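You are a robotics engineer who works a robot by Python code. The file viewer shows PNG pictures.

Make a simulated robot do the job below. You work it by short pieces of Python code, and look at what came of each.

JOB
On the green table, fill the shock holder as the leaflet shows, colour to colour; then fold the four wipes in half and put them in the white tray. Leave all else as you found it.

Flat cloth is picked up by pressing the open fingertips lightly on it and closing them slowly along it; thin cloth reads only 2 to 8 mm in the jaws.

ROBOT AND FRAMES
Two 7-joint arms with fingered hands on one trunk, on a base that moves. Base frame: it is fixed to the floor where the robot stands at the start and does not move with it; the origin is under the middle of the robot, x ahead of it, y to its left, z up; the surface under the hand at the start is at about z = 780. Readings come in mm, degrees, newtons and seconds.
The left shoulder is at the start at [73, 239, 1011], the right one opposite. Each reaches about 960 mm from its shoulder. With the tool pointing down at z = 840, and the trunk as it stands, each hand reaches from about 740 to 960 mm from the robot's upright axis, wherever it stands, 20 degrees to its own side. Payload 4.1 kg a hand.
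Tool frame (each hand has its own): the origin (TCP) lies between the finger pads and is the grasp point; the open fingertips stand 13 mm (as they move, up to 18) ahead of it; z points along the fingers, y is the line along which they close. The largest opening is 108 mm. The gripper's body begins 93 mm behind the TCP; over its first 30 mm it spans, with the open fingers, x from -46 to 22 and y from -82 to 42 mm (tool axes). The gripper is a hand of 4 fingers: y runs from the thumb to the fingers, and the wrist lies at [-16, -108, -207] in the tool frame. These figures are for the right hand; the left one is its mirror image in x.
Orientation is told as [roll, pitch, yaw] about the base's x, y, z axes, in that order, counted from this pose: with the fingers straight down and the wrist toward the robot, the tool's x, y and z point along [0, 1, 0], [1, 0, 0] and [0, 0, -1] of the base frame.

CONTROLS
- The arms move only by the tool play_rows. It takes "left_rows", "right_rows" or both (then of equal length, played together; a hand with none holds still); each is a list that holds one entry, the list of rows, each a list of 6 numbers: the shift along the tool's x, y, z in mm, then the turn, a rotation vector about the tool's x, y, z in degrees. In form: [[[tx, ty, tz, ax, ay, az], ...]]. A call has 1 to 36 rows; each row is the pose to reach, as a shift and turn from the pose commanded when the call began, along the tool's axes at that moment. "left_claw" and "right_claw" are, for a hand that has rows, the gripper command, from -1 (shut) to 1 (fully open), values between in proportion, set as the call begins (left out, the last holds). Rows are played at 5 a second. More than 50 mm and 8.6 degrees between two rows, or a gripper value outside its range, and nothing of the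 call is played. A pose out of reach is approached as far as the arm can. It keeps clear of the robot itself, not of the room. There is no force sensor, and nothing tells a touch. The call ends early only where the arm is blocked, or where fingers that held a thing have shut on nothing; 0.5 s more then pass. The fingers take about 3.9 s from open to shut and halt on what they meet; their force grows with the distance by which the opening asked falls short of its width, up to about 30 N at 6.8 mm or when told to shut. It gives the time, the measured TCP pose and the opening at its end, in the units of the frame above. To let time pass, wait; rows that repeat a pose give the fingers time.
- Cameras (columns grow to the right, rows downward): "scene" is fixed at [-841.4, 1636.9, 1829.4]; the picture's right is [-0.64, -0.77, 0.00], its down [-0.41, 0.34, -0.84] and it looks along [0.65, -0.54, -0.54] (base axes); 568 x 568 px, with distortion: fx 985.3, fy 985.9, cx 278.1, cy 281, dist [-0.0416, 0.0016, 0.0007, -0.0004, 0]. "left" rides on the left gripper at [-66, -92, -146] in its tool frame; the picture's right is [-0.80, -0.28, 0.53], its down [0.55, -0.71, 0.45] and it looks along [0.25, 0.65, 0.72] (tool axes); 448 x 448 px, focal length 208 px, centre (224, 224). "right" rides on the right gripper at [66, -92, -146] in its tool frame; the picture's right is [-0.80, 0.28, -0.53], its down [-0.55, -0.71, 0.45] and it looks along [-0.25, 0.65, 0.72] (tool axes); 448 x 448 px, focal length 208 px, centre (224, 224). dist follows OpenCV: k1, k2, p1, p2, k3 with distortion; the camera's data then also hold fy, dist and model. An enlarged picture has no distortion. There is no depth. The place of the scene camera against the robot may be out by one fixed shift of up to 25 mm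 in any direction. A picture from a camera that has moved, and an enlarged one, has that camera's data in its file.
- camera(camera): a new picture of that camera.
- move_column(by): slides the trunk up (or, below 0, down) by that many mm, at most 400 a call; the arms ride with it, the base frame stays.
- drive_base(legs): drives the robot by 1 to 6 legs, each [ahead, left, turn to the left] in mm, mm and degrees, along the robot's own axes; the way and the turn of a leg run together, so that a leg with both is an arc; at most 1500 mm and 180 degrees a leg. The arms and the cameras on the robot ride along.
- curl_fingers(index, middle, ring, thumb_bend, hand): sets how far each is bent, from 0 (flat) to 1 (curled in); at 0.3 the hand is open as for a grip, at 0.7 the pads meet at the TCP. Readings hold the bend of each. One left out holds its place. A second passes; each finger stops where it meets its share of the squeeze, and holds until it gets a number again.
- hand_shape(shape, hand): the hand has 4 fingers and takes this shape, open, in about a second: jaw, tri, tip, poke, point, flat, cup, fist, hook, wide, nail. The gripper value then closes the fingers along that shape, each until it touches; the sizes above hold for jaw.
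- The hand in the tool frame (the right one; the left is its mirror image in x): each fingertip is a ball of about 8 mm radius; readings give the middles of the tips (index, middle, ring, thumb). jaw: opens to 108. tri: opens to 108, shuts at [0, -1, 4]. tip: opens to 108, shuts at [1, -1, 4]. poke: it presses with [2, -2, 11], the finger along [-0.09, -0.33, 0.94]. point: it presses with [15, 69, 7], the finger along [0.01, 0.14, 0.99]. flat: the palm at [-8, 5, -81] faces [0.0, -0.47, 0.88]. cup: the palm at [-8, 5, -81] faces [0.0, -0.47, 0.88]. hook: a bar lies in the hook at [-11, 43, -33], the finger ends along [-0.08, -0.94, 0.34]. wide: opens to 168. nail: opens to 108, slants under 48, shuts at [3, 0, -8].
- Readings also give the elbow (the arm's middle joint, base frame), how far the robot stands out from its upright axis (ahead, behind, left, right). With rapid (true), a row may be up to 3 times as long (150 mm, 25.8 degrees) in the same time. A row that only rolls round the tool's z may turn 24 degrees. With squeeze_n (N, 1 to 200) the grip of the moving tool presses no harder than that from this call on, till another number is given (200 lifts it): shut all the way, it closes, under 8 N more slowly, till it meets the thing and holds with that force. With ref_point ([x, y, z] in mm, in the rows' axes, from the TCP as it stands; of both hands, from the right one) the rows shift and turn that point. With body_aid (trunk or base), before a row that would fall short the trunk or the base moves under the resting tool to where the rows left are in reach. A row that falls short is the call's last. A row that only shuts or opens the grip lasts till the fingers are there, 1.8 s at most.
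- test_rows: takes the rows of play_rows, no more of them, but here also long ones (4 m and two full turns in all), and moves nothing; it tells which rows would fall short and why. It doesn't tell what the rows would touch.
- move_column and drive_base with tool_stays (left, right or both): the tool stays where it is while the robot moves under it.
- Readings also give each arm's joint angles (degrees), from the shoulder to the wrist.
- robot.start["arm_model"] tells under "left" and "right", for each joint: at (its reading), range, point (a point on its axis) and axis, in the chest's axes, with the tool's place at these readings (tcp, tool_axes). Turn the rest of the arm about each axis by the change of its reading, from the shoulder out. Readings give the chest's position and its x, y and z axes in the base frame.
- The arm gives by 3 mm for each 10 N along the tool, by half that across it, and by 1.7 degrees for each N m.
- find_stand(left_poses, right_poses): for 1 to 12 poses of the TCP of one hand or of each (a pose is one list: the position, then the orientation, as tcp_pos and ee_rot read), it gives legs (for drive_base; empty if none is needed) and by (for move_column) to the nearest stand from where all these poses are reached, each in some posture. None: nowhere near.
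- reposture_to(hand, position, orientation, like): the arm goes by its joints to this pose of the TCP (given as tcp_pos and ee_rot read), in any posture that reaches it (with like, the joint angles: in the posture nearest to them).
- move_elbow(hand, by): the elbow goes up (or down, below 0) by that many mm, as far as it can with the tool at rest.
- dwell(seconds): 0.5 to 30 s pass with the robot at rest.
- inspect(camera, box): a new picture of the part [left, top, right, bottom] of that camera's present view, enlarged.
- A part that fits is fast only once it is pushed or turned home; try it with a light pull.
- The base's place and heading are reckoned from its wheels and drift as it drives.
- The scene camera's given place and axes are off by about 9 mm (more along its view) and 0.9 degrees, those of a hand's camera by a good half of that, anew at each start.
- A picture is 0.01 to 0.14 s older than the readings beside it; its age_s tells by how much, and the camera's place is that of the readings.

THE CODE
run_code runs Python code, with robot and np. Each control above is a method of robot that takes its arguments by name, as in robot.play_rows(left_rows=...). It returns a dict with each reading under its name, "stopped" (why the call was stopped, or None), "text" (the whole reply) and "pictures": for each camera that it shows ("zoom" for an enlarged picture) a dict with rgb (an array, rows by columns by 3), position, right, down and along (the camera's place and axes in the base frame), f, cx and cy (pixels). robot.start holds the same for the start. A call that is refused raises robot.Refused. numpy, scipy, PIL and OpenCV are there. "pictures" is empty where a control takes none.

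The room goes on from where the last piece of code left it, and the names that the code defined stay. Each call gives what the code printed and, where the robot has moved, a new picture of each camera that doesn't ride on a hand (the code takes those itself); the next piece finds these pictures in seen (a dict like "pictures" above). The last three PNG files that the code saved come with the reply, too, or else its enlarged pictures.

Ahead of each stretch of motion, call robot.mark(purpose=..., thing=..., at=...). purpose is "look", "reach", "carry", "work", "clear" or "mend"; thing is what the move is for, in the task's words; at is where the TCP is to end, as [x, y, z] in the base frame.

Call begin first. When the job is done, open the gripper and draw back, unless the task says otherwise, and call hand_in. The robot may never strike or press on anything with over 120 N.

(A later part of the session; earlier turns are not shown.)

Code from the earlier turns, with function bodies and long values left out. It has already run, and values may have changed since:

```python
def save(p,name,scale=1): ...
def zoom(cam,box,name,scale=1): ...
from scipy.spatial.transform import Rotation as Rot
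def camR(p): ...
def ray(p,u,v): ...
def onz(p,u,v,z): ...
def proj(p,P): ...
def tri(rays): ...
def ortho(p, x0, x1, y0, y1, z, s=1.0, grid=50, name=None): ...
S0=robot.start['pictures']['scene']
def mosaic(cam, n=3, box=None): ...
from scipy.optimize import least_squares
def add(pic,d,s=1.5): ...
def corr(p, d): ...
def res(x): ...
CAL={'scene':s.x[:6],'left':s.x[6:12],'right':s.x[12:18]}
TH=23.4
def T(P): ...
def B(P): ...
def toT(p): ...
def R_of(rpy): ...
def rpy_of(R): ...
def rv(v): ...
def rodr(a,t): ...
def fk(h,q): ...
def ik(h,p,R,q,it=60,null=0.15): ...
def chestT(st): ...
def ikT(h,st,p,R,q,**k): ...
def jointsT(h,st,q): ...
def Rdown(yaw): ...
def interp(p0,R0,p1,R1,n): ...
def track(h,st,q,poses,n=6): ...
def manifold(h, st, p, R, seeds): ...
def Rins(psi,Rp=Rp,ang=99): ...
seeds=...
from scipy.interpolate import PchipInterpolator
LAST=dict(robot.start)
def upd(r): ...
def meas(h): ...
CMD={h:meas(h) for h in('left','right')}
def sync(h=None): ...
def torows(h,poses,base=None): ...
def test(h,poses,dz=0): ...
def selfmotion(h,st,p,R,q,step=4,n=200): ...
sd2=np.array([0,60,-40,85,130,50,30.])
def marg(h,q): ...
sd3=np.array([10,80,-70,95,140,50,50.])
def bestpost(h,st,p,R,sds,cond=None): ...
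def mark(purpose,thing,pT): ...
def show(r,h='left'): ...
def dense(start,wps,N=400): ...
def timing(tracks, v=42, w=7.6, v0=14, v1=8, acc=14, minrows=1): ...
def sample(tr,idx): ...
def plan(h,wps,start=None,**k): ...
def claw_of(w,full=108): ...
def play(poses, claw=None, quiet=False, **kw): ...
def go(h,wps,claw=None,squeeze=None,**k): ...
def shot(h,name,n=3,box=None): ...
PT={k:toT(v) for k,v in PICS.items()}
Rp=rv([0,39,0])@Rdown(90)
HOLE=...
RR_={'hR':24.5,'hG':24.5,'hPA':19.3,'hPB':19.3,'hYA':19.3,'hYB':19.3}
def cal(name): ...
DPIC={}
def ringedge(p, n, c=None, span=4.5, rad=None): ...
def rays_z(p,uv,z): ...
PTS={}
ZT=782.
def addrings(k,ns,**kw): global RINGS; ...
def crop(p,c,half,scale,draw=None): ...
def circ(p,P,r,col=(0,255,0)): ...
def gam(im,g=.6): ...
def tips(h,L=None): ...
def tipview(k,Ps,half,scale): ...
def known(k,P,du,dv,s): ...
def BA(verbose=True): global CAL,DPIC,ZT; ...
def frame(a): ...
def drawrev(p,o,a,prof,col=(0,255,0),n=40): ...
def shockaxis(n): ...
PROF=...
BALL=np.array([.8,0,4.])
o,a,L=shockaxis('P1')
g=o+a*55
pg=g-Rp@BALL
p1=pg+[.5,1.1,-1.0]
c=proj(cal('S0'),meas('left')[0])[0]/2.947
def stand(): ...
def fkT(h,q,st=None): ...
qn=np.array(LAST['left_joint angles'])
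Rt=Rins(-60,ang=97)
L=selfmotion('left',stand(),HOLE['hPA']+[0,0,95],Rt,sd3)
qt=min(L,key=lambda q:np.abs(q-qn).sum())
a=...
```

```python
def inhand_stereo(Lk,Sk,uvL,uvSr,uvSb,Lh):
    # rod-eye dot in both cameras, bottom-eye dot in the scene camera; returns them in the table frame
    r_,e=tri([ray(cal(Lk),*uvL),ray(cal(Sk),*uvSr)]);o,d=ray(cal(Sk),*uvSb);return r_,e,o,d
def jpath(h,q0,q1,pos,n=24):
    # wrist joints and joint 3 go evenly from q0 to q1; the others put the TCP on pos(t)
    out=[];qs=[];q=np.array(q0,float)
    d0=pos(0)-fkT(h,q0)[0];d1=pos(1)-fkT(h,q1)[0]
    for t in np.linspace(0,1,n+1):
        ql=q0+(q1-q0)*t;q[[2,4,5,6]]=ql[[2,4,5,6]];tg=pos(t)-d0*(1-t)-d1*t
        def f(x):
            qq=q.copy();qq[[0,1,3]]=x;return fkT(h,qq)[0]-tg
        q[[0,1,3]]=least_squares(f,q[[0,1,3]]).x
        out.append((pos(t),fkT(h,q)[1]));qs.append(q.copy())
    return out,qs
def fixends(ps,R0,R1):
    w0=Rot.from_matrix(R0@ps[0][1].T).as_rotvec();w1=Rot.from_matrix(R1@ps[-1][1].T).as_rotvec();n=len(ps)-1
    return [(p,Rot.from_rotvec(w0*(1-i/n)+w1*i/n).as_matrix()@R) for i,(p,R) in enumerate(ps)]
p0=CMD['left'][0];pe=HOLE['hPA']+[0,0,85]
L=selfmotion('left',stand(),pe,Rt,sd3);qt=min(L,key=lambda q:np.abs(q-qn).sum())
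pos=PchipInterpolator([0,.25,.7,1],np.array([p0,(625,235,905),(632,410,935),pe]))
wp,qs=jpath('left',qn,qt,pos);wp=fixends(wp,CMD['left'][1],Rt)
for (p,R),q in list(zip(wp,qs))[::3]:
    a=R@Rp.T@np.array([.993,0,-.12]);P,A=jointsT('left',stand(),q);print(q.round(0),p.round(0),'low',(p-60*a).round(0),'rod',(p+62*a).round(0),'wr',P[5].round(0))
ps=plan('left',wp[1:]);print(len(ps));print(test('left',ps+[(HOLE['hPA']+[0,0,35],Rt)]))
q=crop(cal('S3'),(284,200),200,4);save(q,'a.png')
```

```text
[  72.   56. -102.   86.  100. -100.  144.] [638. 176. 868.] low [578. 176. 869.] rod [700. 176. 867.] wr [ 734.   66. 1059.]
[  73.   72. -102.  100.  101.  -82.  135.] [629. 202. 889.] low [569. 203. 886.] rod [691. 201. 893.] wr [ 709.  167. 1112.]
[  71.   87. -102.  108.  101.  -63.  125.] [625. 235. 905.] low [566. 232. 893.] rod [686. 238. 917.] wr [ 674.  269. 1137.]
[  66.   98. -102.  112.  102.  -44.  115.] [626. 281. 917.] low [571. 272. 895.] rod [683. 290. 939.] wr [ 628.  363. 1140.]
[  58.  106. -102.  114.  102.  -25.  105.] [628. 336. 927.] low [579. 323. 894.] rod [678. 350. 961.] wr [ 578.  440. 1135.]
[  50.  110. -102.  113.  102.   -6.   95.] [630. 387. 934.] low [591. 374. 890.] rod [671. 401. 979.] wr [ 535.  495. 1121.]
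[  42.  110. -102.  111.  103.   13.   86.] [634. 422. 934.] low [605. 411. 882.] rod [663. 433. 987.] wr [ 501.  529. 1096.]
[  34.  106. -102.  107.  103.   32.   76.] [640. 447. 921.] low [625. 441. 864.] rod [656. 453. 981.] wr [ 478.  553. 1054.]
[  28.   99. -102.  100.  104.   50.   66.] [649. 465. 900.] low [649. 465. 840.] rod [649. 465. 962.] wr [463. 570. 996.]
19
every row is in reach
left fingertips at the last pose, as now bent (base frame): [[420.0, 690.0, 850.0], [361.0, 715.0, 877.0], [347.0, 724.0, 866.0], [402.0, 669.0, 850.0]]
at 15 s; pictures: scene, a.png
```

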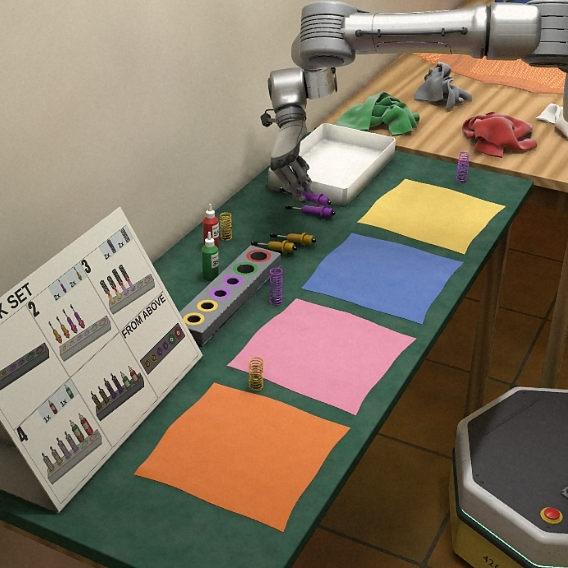

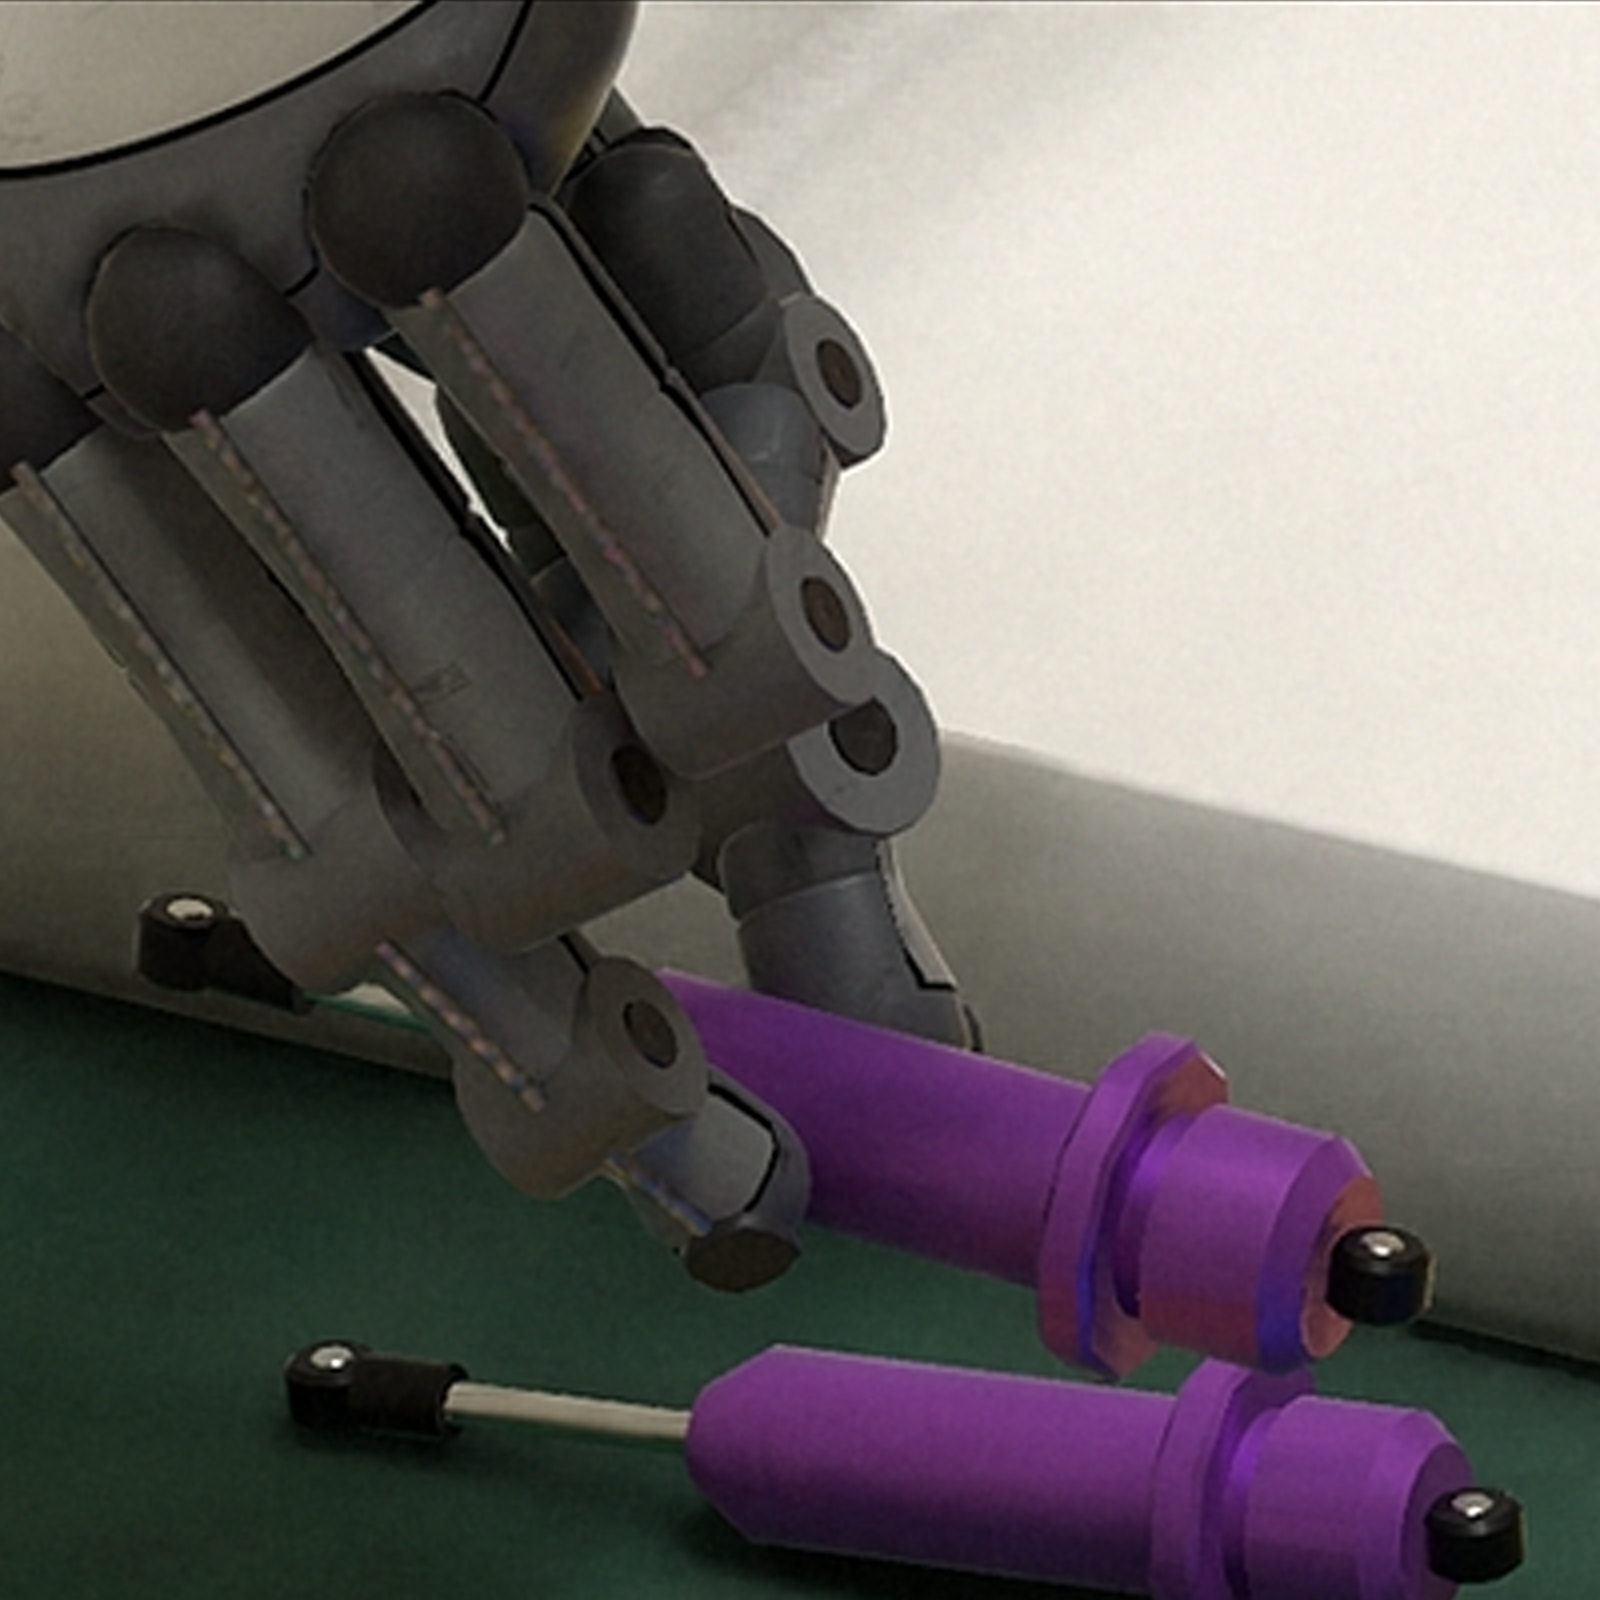

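```python
def inhand(Lk,Sk,uvL,uvSr,uvSb,Ln,h='left'):
    r_,e=tri([ray(cal(Lk),*uvL),ray(cal(Sk),*uvSr)]);o,d=ray(cal(Sk),*uvSb)
    bq=d@(o-r_);t=-bq+np.array([-1,1])*np.sqrt(bq*bq-((o-r_)@(o-r_)-Ln**2));p,R=PT[Lk]['tool']
    c=[R.T@(o+d*ti-p) for ti in t];b=min(c,key=lambda x:abs(x[1]));return R.T@(r_-p),b,e
rd,bd,e=inhand('L3','S3',(226.5,110.5),(131.5,227.75),(429.25,311.5),113.6)
print(rd,bd,e)
p_,R_=PT['L2b']['tool'];print('as it lay',R_.T@(PTS['P1r']-p_),R_.T@(PTS['P1b']-p_))
def axis_from_dots(rd,bd):
    a=(rd-bd)/np.linalg.norm(rd-bd);up=np.cross(a,[0,1.,0]);up/=np.linalg.norm(up);up*=-np.sign(up[2])
    b=bd-2.5*up;r_=rd-2.3*up;return b,(r_-b)/np.linalg.norm(r_-b)
bT,aT=axis_from_dots(rd,bd);print(bT,aT.round(3).tolist(),bT+55*aT)
def upright(aT,psi):
    # tool axes with aT straight up and the tool's z heading psi
    zz=np.array([0,0,1.]);f=zz-aT*aT[2];f/=np.linalg.norm(f)
    A=np.c_[f,np.cross(aT,f),aT];c,s=np.cos(np.radians(psi)),np.sin(np.radians(psi))
    return np.array([[c,-s,0],[s,c,0],[0,0,1.]])@A.T
def carry_to(pe,Rt,mids,ts=(0,.25,.7,1),sd=sd3):
    qn=np.array(LAST['left_joint angles']);L=selfmotion('left',stand(),pe,Rt,sd);qt=min(L,key=lambda q:np.abs(q-qn).sum())
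    pos=PchipInterpolator(ts,np.array([CMD['left'][0],*mids,pe]));wp,qs=jpath('left',qn,qt,pos)
    return fixends(wp,CMD['left'][1],Rt),qs
Rt=upright(aT,-60);pe=HOLE['hPA']+[0,0,18]-Rt@bT;print(pe)
wp,qs=carry_to(pe,Rt,[(625,235,905),(632,410,930)])
ps=plan('left',wp[1:],v1=6);t=test('left',ps+[(pe-[0,0,40],Rt)]);print(t)
if 'short' not in t:
    r=play({'left':ps});print(LAST['left_fingertips'])
    def sbox(P,half):
        c=proj(corr(PT['Sraw'],CAL['scene']),P)[0];return [int(c[0]-half),int(c[1]-half),int(c[0]-half)+2*half,int(c[1]-half)+2*half]
    PT['Sraw']=toT(dict(S0,cam='scene'))
    save(shot('scene','S4',1,sbox(HOLE['hPA']+[0,0,60],50)),'a.png',1.5)
    save(shot('left','L4',1,[130,170,330,370]),'b.png',2)
```

```text
[-46.7  -2.  -32.4] [46.6 -0.7 32.5] [0.46002193959041726, 0.46002193959038973]
as it lay [-48.4  -0.5 -28.6] [48.3  0.2 31.1]
[45.1 -0.7 34.5] [-0.82, -0.011, -0.572] [ 0.  -1.3  3.1]
[648.7 467.5 890.1]
every row is in reach
left fingertips at the last pose, as now bent (base frame): [[419.0, 693.0, 850.0], [361.0, 717.0, 880.0], [346.0, 725.0, 870.0], [401.0, 671.0, 850.0]]
t 18.9 stopped None | left [647.3 467.3 891.4] err [-1.4 -0.1  1.3] [ 0.1 -0.1  0.1] w 12.7 q [29.3, 99.4, -102.4, 101.1, 106.2, 47.5, 62.4] elb [ 351.4  522.4 1323. ] chest [4.0, 3.1, 1281.0]
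[[-1.8, 12.3, 4.1], [8.5, -2.9, -63.9], [28.0, -4.6, -70.6], [0.2, -15.9, 2.7]]
at 19 s; pictures: scene, a.png, b.png
```

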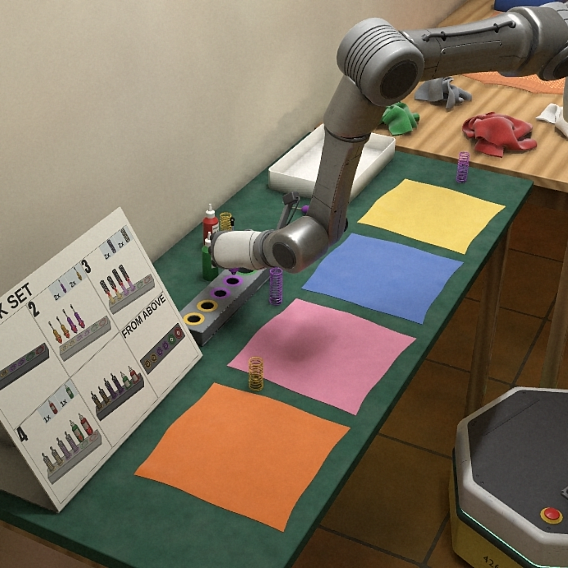

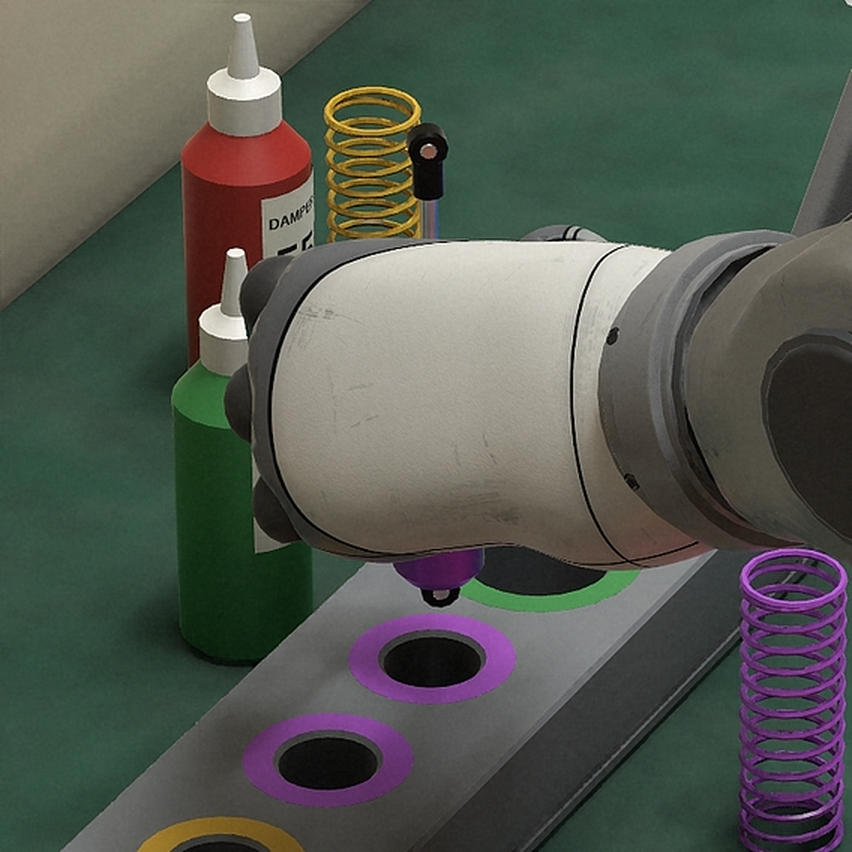

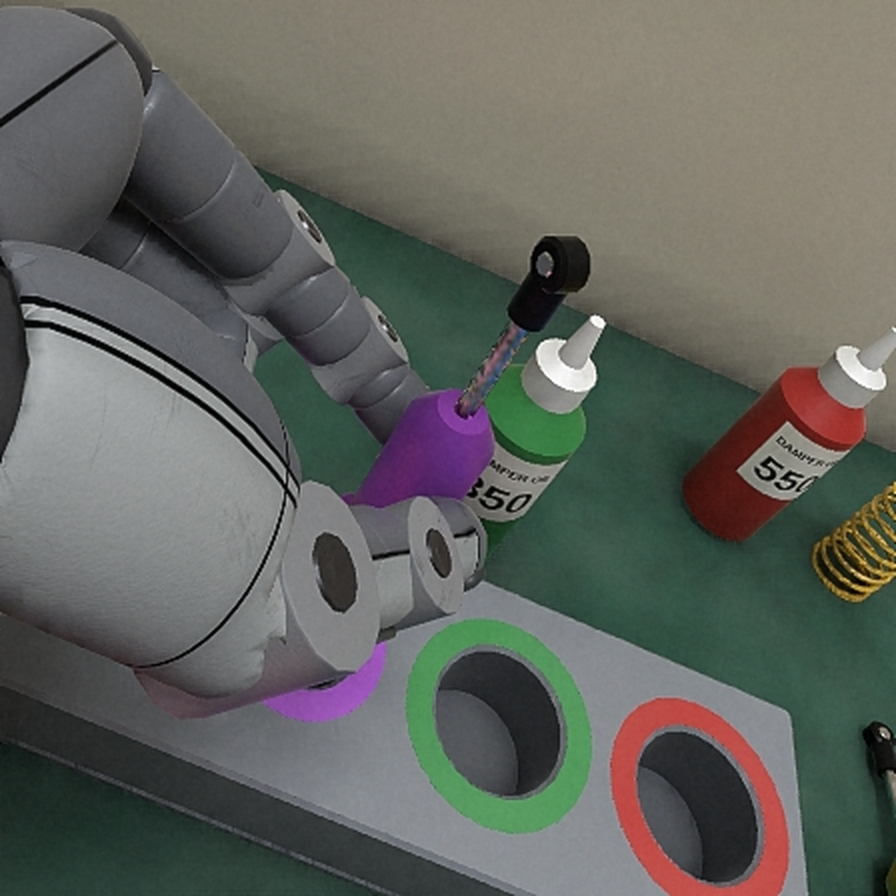

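```python
def ringfit(k,n,span=4.5):
    p=cal(k);uv=ringedge(p,n,span=span)
    if len(uv)<10:return None
    Q=rays_z(p,uv,HOLE[n][2])[:,:2]
    s=least_squares(lambda x:np.linalg.norm(Q-x[:2],axis=1)-x[2],np.r_[HOLE[n][:2],RR_[n]],loss='soft_l1',f_scale=.2)
    return (s.x-np.r_[HOLE[n][:2],RR_[n]]).round(2).tolist(),len(uv)
print([ringfit('L4',n) for n in('hG','hR')],ringfit('S4','hPA'))
addrings('L4',['hG','hR'],span=3);add('L4',dict(gtip=(597/2,320/2)),1.2);add('L3',dict(Y2r=(700/2,66/2),bluFL=(245/2,106/2),bluFR=(547/2,868/2)),1.5)
BA()
rd,bd,e=inhand('L4','S4',(545/2,264/2),(428/1.5,151/1.5),(440.5/1.5,594/1.5),113.6);print(rd,bd,e)
bT2,aT2=axis_from_dots(rd,bd);print(bT2,aT2.round(3).tolist())
p,R=meas('left');print('bottom eye',p+R@bT2-HOLE['hPA'],'axis',(R@aT2).round(3).tolist(),'| old in-hand',p+R@bT-HOLE['hPA'],(R@aT).round(3).tolist())
q=cal('S4');q=crop(q,proj(q,HOLE['hPA']+[0,0,12])[0],70,5);drawrev(q,p+R@bT2,R@aT2,PROF['P'][:2]);drawrev(q,HOLE['hPA'],np.array([0,0,1.]),[(0,12.5),(-1.5,11.3)],(255,255,0));save(q,'a.png')
```

```text
[([-0.39, 1.79, -0.14], 45), ([-0.42, 2.33, -0.28], 34)] ([0.09, -0.04, 0.04], 48)
cost 24.6 n 1020 ZT 780.34 +- 0.59 rings [24.8 19.2]
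scene [10.49, 12.41, -14.88, -0.1, -0.04, -0.72]
left [2.48, -5.23, 4.61, 0.13, -0.21, 0.06]
right [0.19, -0.4, -3.5, -0.03, -0.02, 0.11]
sd left [0.67, 0.65, 0.58, 0.13, 0.1, 0.09] sd hole [0.52, 0.54] 0.43
{'L0': 0.8, 'L1': 0.6, 'S0': 0.8, 'S1': 0.8}
{'hR': [648.5, 359.4, 814.6], 'hG': [648.6, 414.4, 814.6], 'hPA': [648.6, 465.4, 814.6], 'hPB': [648.7, 513.4, 814.6], 'hYA': [648.6, 561.5, 814.6], 'hYB': [648.7, 609.4, 814.6]}
[-47.   -1.3 -31.4] [ 53.5  -0.4 -84.5] [0.04098249775654473, 0.04098249775675141]
[ 54.6  -0.4 -82.3] [-0.885, -0.008, 0.466]
bottom eye [-51.7  86.8  79. ] axis [0.448, -0.767, 0.46] | old in-hand [-1.  -0.8 20. ] [-0.002, -0.001, 1.0]
at 19 s; pictures: a.png
```

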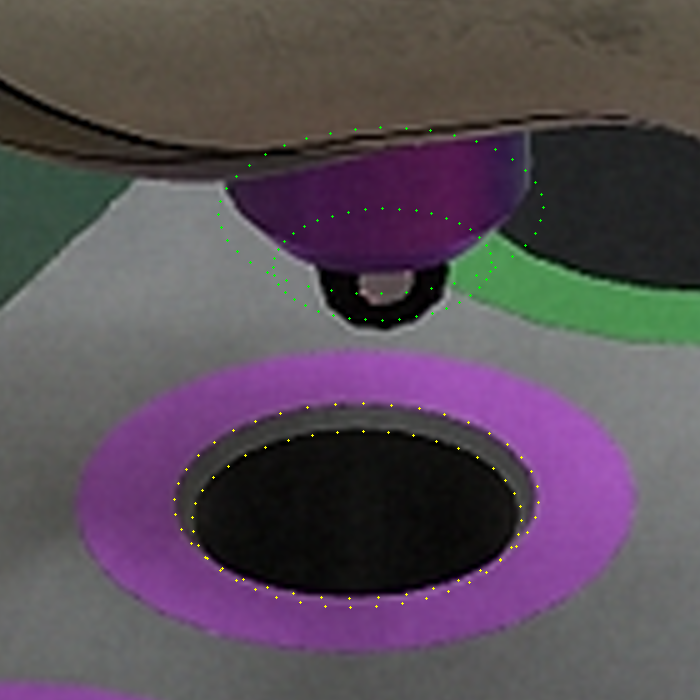

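```python
def inhand(Lk,Sk,uvL,uvSr,uvSb,Ln,h='left',prior=(46,-.5,32)):
    r_,e=tri([ray(cal(Lk),*uvL),ray(cal(Sk),*uvSr)]);o,d=ray(cal(Sk),*uvSb)
    bq=d@(o-r_);t=-bq+np.array([-1,1])*np.sqrt(bq*bq-((o-r_)@(o-r_)-Ln**2));p,R=PT[Lk]['tool']
    c=[R.T@(o+d*ti-p) for ti in t];b=min(c,key=lambda x:np.linalg.norm(x-prior));return R.T@(r_-p),b,e
rd,bd,e=inhand('L4','S4',(545/2,264/2),(428/1.5,151/1.5),(440.5/1.5,594/1.5),113.6);print(rd,bd,e)
bT2,aT2=axis_from_dots(rd,bd);p,R=meas('left');print('bottom eye',p+R@bT2-HOLE['hPA'],'axis',(R@aT2).round(3).tolist())
d_=DPIC.pop('L4');print([ringfit('L4',n) for n in('hG','hR')]);DPIC['L4']=d_
```

```text
[-47.   -1.3 -31.4] [47.6 -1.4 31.5] [0.04098249775654473, 0.04098249775675141]
bottom eye [-2.3 -0.  19.7] axis [0.019, -0.012, 1.0]
[([-0.08, 0.35, -0.06], 48), ([-0.13, 0.63, -0.15], 34)]
at 19 s; pictures: none, as the robot has not moved
```

```python
pc=CMD['left'][0]+[1.9,.7,0]
r=go('left',[(pc-[0,0,10],Rt),(pc-[0,0,39.5],Rt)],v=7,v0=5,v1=4,acc=3)
print(LAST['left_fingertips'])
p,R=meas('left');print('bottom eye',p+R@bT2-HOLE['hPA'])
save(shot('scene','S5',1,sbox(HOLE['hPA']+[0,0,40],50)),'a.png',1.2)
save(shot('left','L5',1,[130,170,330,370]),'b.png',1.5)
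```

```text
t 20.6 stopped None | left [649.3 467.7 851.5] err [-1.4 -0.5  0.9] [-0.1  0.   0.1] w 12.7 q [26.9, 93.6, -102.1, 95.4, 106.3, 49.6, 63.1] elb [ 363.7  518.2 1286. ] chest [4.0, 3.2, 1281.0]
[[-1.8, 12.3, 4.1], [8.5, -2.9, -63.9], [28.0, -4.6, -70.6], [0.2, -15.9, 2.7]]
bottom eye [ -0.6   0.3 -20.2]
at 21 s; pictures: scene, a.png, b.png
```

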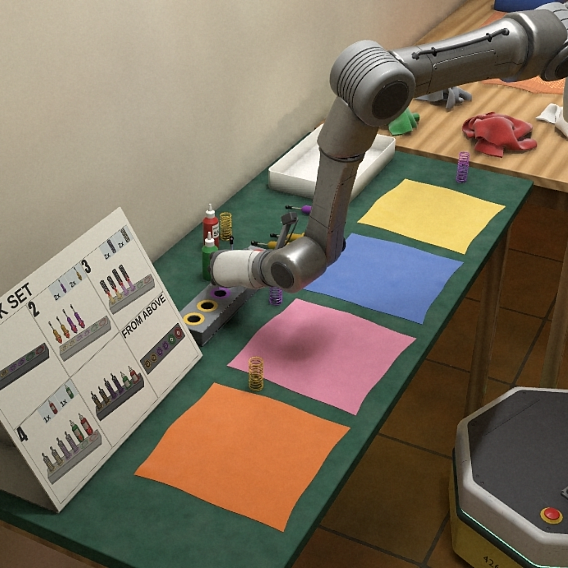

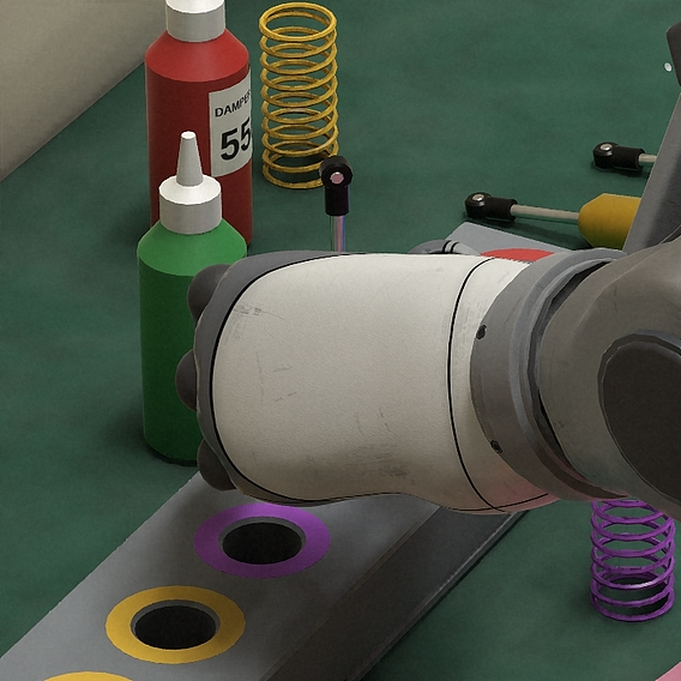

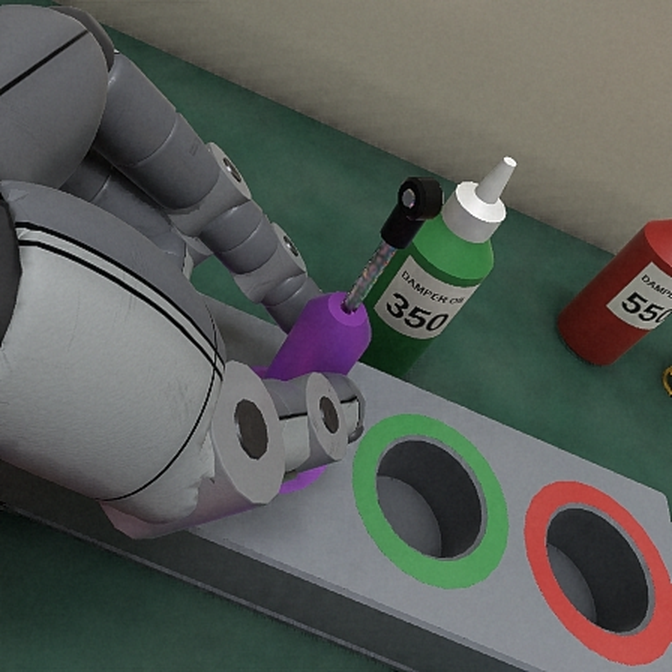

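```python
def onx(k,uv,x,Lk=None):
    o,d=ray(cal(k),*uv);p,R=PT[Lk or k]['tool'];o=R.T@(o-p);d=R.T@d;return o+d*(x-o[0])/d[0]
print('iPIP',onx('L4',(308/2,222/2),-18),'iDIP',onx('L4',(385/2,325/2),-13.5),'tMCP',onx('L4',(333/2,570/2),-16),'tIP',onx('L4',(438/2,553/2),-11))
f_=lambda u,v:(u/4+84,v/4)
print('iDIP',onx('S3',f_(650,1030),5.5,'L3'),'mPIP',onx('S3',f_(638,783),19,'L3'),'rPIP',onx('S3',f_(824,612),40,'L3'),'rDIP',onx('S3',f_(838,372),39,'L3'),'tIP',onx('S3',f_(864,735),10,'L3'),'rMCP',onx('S3',f_(420,200),31,'L3'),'mMCP',onx('S3',f_(195,330),9,'L3'))
```

```text
iPIP [-18.   21.1 -46.5] iDIP [-13.5  15.2 -20.5] tMCP [-16.  -42.  -60.1] tIP [-11.  -29.  -23.1]
iDIP [  5.5  19.8 -12.1] mPIP [ 19.   23.2 -32.9] rPIP [ 40.   17.6 -39.2] rDIP [ 39.   -2.4 -53.5] tIP [ 10.  -22.1 -19.8] rMCP [ 31.   27.5 -86.2] mMCP [  9.   33.6 -84.7]
at 21 s; pictures: none, as the robot has not moved
```

```python
def handsph(w,shape='tip',h='left'):
    t=w/2+7.5;S=[]
    def chain(ps,r):
        for a,b in zip(ps[:-1],ps[1:]):
            for s in(0,.5): S.append([*(np.array(a)*(1-s)+np.array(b)*s),r])
        S.append([*ps[-1],r-.7])
    def finger(x0,x1,dz=0): chain([(x0,32,-84),((x0+x1)/2,21+.5*t,-40+dz),(x1,9+.85*t,-15+dz),(x1,t,4+dz)],10)
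    finger(-13,-1 if shape=='tip' else -9)
    if shape=='tip': chain([(9,34,-85),(9,25,-33),(9,2,-42),(9,-4,-60)],10.5)
    else: finger(9,10)
    if shape=='jaw': finger(31,28,-4)
    else: chain([(31,28,-86),(30,20,-39),(29,-2,-50),(28,-6,-68)],10.5)
    chain([(-3,-40-.15*t,-58),(0,-14-.75*t,-21),(1,-t,3)],11);S.append([-3,-42,-62,17]);S.append([0,-45,-88,23])
    for x in(-9,13,35):
        for s in np.linspace(0,1,4): S.append([x,22-70*s,-92-42*s,16])
    S+=[[16,-66,-152,43],[16,-108,-207,56],[-66,-92,-146,21]]
    S=np.array(S,float)
    if h=='right':S[:,0]*=-1
    return S
CYL={}
def setcyl(n,u,v,r,z0,z1): CYL[n]=(u,v,r,z0,z1)
setcyl('ps1',565,446,12.5,780,852);setcyl('ps2',412,-222,12.5,780,852);setcyl('ys1',771,276,12.5,780,837);setcyl('ys2',478,693,12.5,780,836)
setcyl('gb',719.5,429.5,15,780,858);setcyl('gbt',719.5,429.5,7,858,886);setcyl('rb',776.5,328.5,15,780,858);setcyl('rbt',776.5,328.5,7,858,886)
def placed(hn,kind):
    u,v,z=HOLE[hn];top=53.5 if kind=='P' else 39.5
    setcyl(hn+'f',u,v,14.5,z,z+4);setcyl(hn+'b',u,v,8.7,z,z+top);setcyl(hn+'r',u,v,4,z,z+top+43)
BOX={'holder':((614,329,780),(683,642,814.6)),'trayL':((598,28,780),(838,36,828)),'trayF':((598,-290,780),(606,36,828)),'trayB':((830,-290,780),(838,36,828)),'trayR':((598,-292,780),(838,-284,828))}
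LEAF0=np.array([602,656,780.]);LEAFd=np.array([154,0,252.]);LEAFL=np.linalg.norm(LEAFd);LEAFd/=LEAFL
def dists(P,r):
    D={'table':P[:,2]-ZT-r,'wall':847-P[:,0]-r}
    for n,(u,v,rr,z0,z1) in CYL.items():
        a=np.hypot(P[:,0]-u,P[:,1]-v)-rr;b=np.maximum(P[:,2]-z1,z0-P[:,2]);D[n]=np.where((a<0)&(b<0),np.maximum(a,b),np.hypot(np.maximum(a,0),np.maximum(b,0)))-r
    for n,(lo,hi) in BOX.items(): D[n]=np.linalg.norm(np.maximum(np.maximum(np.array(lo)-P,P-np.array(hi)),0),axis=1)-r
    s=np.clip((P-LEAF0)@LEAFd,0,LEAFL);Q=LEAF0+np.outer(s,LEAFd);Q[:,1]=np.clip(P[:,1],656,1082);D['leaflet']=np.linalg.norm(P-Q,axis=1)-r-2
    return D
def clear(ps,w,shape='tip',h='left',extra=None,lim=14,skip=()):
    S=handsph(w,shape,h)
    if extra is not None:S=np.vstack([S,extra])
    best={}
    for i,(p,R) in enumerate(ps):
        for n,d in dists(p+S[:,:3]@R.T,S[:,3]).items():
            j=int(d.argmin())
            if n not in skip and d[j]<best.get(n,(lim,))[0]: best[n]=(round(float(d[j]),1),i,S[j,:3].round().astype(int).tolist())
    return best
placed('hPA','P')
def back_to(pe,Rt,mids,ts,j3=-102):
    qn=np.array(LAST['left_joint angles']);L=selfmotion('left',stand(),pe,Rt,seeds[0]);qt=min(L,key=lambda q:abs(q[2]-j3))
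    return qt
def transit(start,qn,pe,Rt,mids,ts,sd):
    L=selfmotion('left',stand(),pe,Rt,sd);qt=min(L,key=lambda q:abs(q[2]-qn[2]))
    pos=PchipInterpolator(ts,np.array([start[0],*mids,pe],float));wp,qs=jpath('left',qn,qt,pos)
    return fixends(wp,start[1],Rt)[1:],qs
o,a,L=shockaxis('P2');g=o+a*55;g[2]+=.6;pg=g-Rp@BALL;print(g,pg)
p0,R0=CMD['left'];pb=p0+R0@[0,0,-28]+[0,0,14];pb2=p0+R0@[0,0,-34]+[0,0,50]
qn=np.array(LAST['left_joint angles']);c_,Rc_=chestT(stand());qb,_=ikT('left',stand(),pb2,R0,qn,null=0)
wp,qs=transit((pb2,R0),qb,pg+[-4,0,55],Rp,[(620,440,955),(622,200,905)],(0,.3,.78,1),seeds[0])
ps=plan('left',[(pb,R0),(pb2,R0)]+wp+[(pg+[0,0,18],Rp)],v0=8,v1=10)
print(len(ps),clear(ps,36));print(test('left',ps+[(pg,Rp)]))
```

```text
[656.   98.7 791.1] [659.2  98.7 793.7]
23 {'hPAb': (5.5, 0, [1, -26, 3]), 'hPAr': (10.2, 0, [1, -26, 3]), 'wall': (14.0, 22, [16, -108, -207])}
every row is in reach
left fingertips at the last pose, as now bent (base frame): [[559.0, 362.0, 791.0], [597.0, 362.0, 850.0], [588.0, 356.0, 868.0], [570.0, 336.0, 793.0]]
at 21 s; pictures: scene
```

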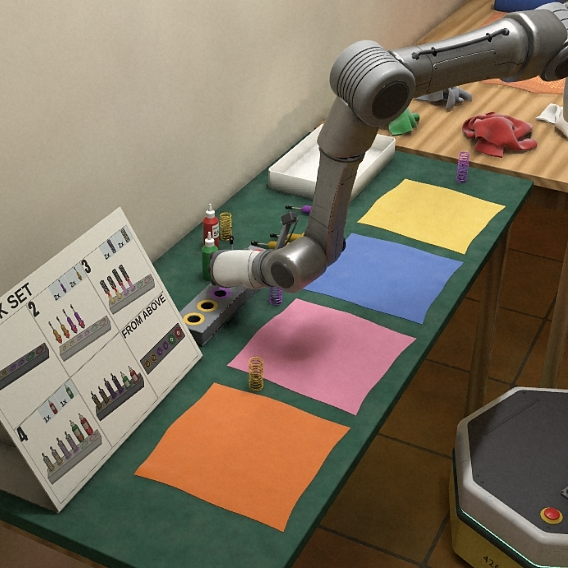

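```python
def hold(h,n,claw,**kw): return play({h:[CMD[h]]*n},claw=claw,**kw)
mark('clear','purple shock',pb2)
r=hold('left',2,claw_of(34))
save(shot('left','L6',1,[130,170,330,370]),'b.png',1.2)
mark('reach','second purple shock',pg)
r=play({'left':ps})
save(shot('scene','S6',1,sbox(HOLE['hPA']+[0,0,40],45)),'a.png',1.2)
save(shot('left','L7',1,[170,190,330,350]),'c.png',1.2)
```

```text
t 22.6 stopped None | left [649.3 467.6 851.8] err [-1.3 -0.6  1.2] [-0.  -0.   0.2] w 33.8 q [27.0, 93.6, -102.1, 95.5, 106.3, 49.5, 63.0] elb [ 363.7  518.2 1286. ] chest [4.0, 3.0, 1281.0]
t 27.6 stopped None | left [657.8  97.6 812.5] err [-1.4 -1.1  0.8] [-0.   0.1  0.1] w 33.8 q [68.6, 34.7, -101.6, 54.8, 103.5, -104.7, 131.6] elb [ 542.7  156.3 1185. ] chest [6.3, 1.0, 1281.9]
at 28 s; pictures: scene, b.png, a.png, c.png
```

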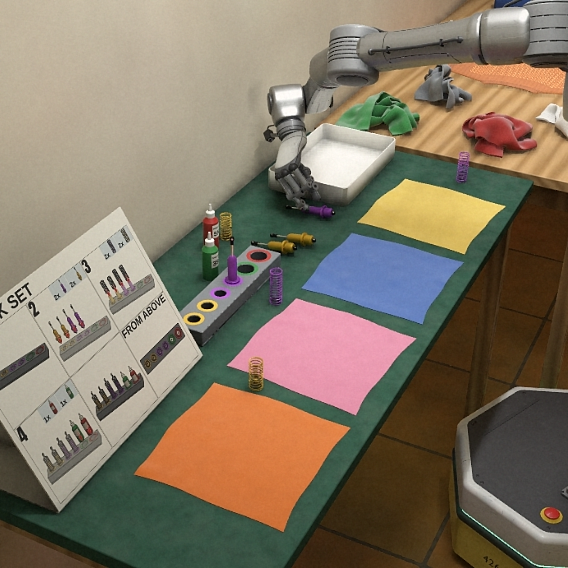

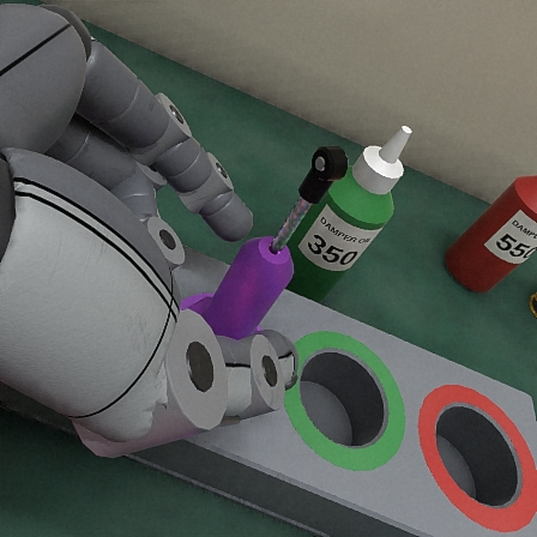

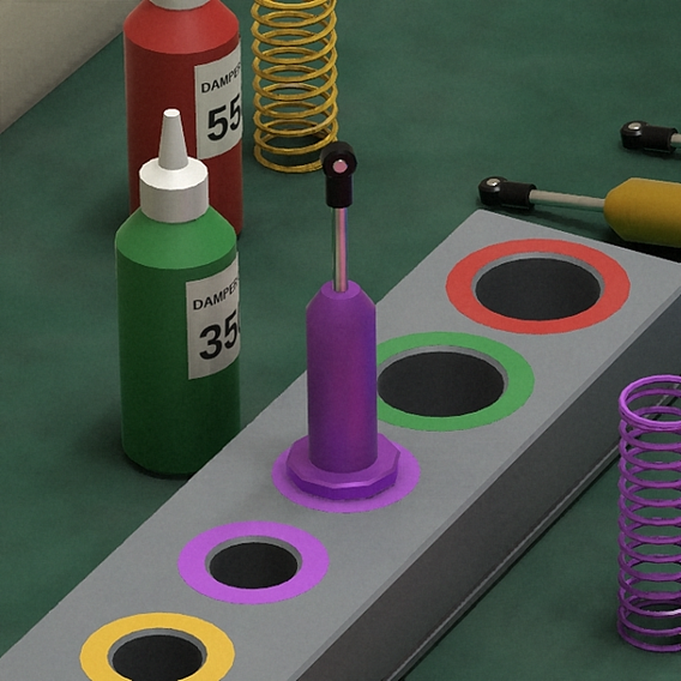

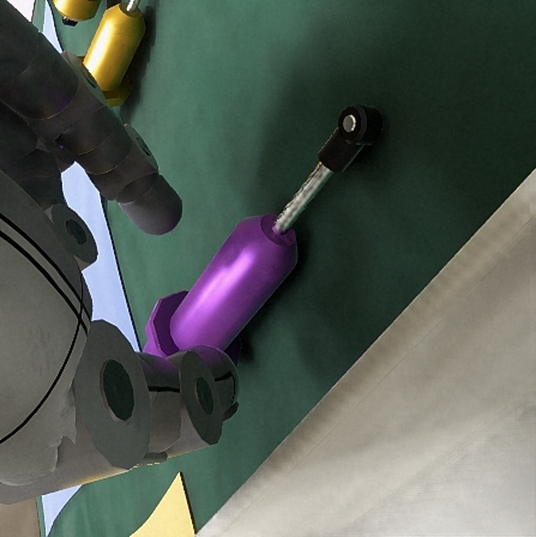

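```python
def err(h='left'): return meas(h)[0]-CMD[h][0]
def pinch_at(pg,R,n=4,sq=15):
    r=go('left',[(pg-err(),R)],v=10,v0=8,v1=4,acc=4)
    r=hold('left',n,-1,squeeze_n=sq);print(LAST['left_fingertips'][0],LAST['left_fingertips'][3])
print(proj(cal('L7'),PTS['P2r'])[0]*1.2)
pinch_at(pg+[0,0,.6],Rp)
bN=(bT+bT2)/2;aN=(aT+aT2)/2;aN/=np.linalg.norm(aN)
sv=dict(CYL)
for hn,kind,ds in(('hPB','P',0),('hYA','Y',10),('hYB','Y',10)):
    for psi in(-60,-50,-40,-30,-20,-10):
        R=upright(aN,psi);p=HOLE[hn]+[0,0,-20]-R@(bN+ds*aN)
        b=bestpost('left',stand(),p,R,[sd3,sd2],lambda q:q[5]>20 and q[2]<-80)
        print(hn,psi,{k:v[0] for k,v in clear([(p,R)],30,lim=16).items()},None if b[1] is None else b[1].round(0))
    placed(hn,kind)
CYL.clear();CYL.update(sv)
```

```text
[352.6 125. ]
t 28.9 stopped None | left [659.8  98.9 794.4] err [-0.8 -0.8  0.9] [-0.1 -0.   0. ] w 33.8 q [66.8, 32.1, -101.5, 49.6, 102.1, -104.0, 129.1] elb [ 537.   145.7 1167. ] chest [6.3, 1.0, 1281.9]
t 31.2 stopped None | left [659.8  98.8 794.6] err [-0.8 -0.9  1.1] [-0.1 -0.   0. ] w 13.8 q [66.8, 32.1, -101.4, 49.6, 102.1, -104.1, 129.1] elb [ 537.   145.7 1167. ] chest [6.2, 0.9, 1281.9]
[-3.8, 11.2, 3.6] [-0.9, -16.4, 3.5]
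hPB -60 {} [  9.  91. -85.  85.  95.  48.  74.]
hPB -50 {} [ 13.  93. -87.  93. 113.  48.  62.]
hPB -40 {'hPAb': 15.9} [ 13.  94. -83.  98. 131.  49.  51.]
hPB -30 {'hPAb': 12.8} [  30.   93. -101.  101.  146.   56.   47.]
hPB -20 {'hPAb': 10.3, 'hPAr': 15.0} [  38.   92. -106.  103.  160.   61.   44.]
hPB -10 {'hPAb': 8.5, 'hPAr': 13.2} None
hYA -60 {'holder': 13.6, 'leaflet': 9.0} [ 12.  87. -93.  72.  89.  54.  85.]
hYA -50 {'holder': 13.6} [  6.  90. -82.  82. 104.  47.  73.]
hYA -40 {'holder': 13.6} [ 13.  92. -87.  89. 123.  48.  62.]
hYA -30 {'hPBb': 12.9, 'holder': 13.6} [ 13.  92. -84.  93. 140.  49.  51.]
hYA -20 {'hPBf': 15.0, 'hPBb': 10.3, 'hPBr': 15.0, 'holder': 14.3} [ 23.  92. -92.  96. 155.  55.  46.]
hYA -10 {'hPBf': 14.1, 'hPBb': 8.6, 'hPBr': 13.3, 'holder': 14.3} None
hYB -60 {'holder': 14.3, 'leaflet': -9.6} [  14.   81. -105.   57.   89.   61.   97.]
hYB -50 {'holder': 14.3, 'leaflet': -9.6} [  3.  87. -81.  71.  95.  48.  84.]
hYB -40 {'hYAb': 15.9, 'holder': 14.3, 'leaflet': -4.9} [  6.  90. -82.  80. 114.  46.  71.]
hYB -30 {'hYAb': 12.7, 'holder': 14.3, 'leaflet': -2.5} [  8.  91. -81.  86. 133.  46.  60.]
hYB -20 {'hYAf': 14.9, 'hYAb': 10.2, 'hYAr': 14.9, 'holder': 14.3, 'leaflet': 2.0} [ 15.  92. -85.  89. 150.  49.  51.]
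hYB -10 {'hYAf': 14.0, 'hYAb': 8.5, 'hYAr': 13.2, 'holder': 14.3, 'leaflet': 3.8} None
at 31 s; pictures: scene
```

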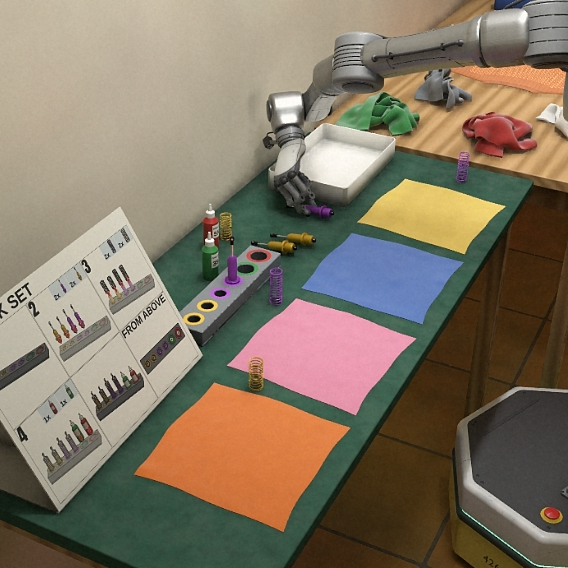

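```python
def shocksph(b,a,kind):
    top=75 if kind=='P' else 61
    return np.array([[*(b+a*s),r] for s,r in[(0,5),(12,11),(24,14.5),(40,9),(top-7,9),(top+12,3),(top+25,4),(top+38,5)]])
def lift_carry(hn,psi,b,a,kind,mids,ts,Rp=Rp):
    p0=CMD['left'][0];l1=(p0+[-1,0,22],Rp);l2=(p0+[-14,8,66],rv([0,-5,0])@Rp)
    ql,_=ikT('left',stand(),*l2,np.array(LAST['left_joint angles']),null=0)
    Rt=upright(a,psi);pe=HOLE[hn]+[0,0,18]-Rt@b+[1.3,.4,-1.1]
    wp,qs=transit(l2,ql,pe,Rt,mids,ts,sd3)
    ps=plan('left',[l1,l2]+wp,v0=6,v1=6,acc=12)
    print(len(ps),clear(ps[2:],14,extra=shocksph(b,a,kind),lim=20),qs[-1].round(0));t=test('left',ps+[(pe-[0,0,40],Rt)]);print(t[:200])
    return ps,Rt,'short' not in t
ps,Rt,ok=lift_carry('hPB',-50,bN,aN,'P',[(620,215,905),(605,420,940),(625,497,925)],(0,.27,.65,.85,1))
```

```text
23 {'hPAr': (19.6, 15, [-1, 14, 4]), 'holder': (11.9, 20, [46, -1, 34])} [  25.   98. -100.   97.  114.   49.   63.]
every row is in reach
left fingertips at the last pose, as now bent (base frame): [[399.0, 739.0, 850.0], [337.0, 753.0, 876.0], [322.0, 758.0, 867.0], [385.0, 716.0, 848.0]]
at 31 s; pictures: scene
```

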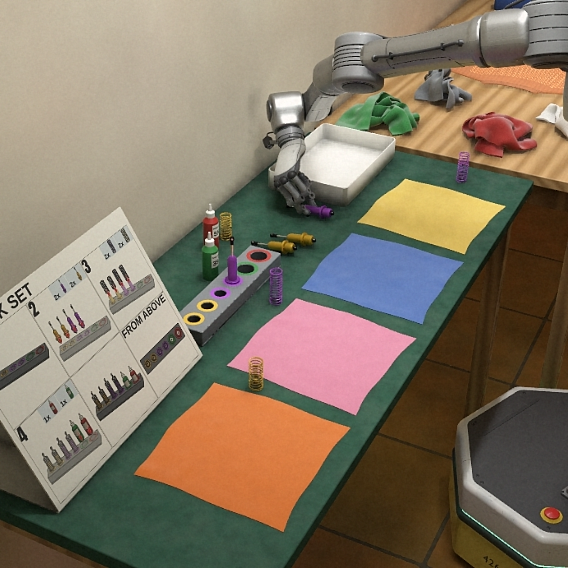

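```python
mark('carry','second purple shock',CMD['left'][0]*0+ps[-1][0]-[0,0,39])
r=play({'left':ps});print(LAST['left_fingertips'])
save(shot('scene','S8',1,sbox(HOLE['hPB']+[0,0,60],45)),'a.png',1.5)
save(shot('left','L8',1,[130,170,330,370]),'b.png',1.5)
```

```text
t 37.0 stopped None | left [648.3 516.1 889.3] err [-1.2 -0.4  0.8] [-0.2  0.1  0.1] w 12.4 q [16.4, 99.4, -88.7, 98.9, 114.8, 47.0, 61.4] elb [ 338.4  530.2 1318. ] chest [3.8, 3.1, 1281.8]
[[-0.5, 11.9, 3.9], [9.3, -2.0, -64.0], [27.6, -5.5, -71.1], [-0.9, -16.4, 3.5]]
at 37 s; pictures: scene, a.png, b.png
```

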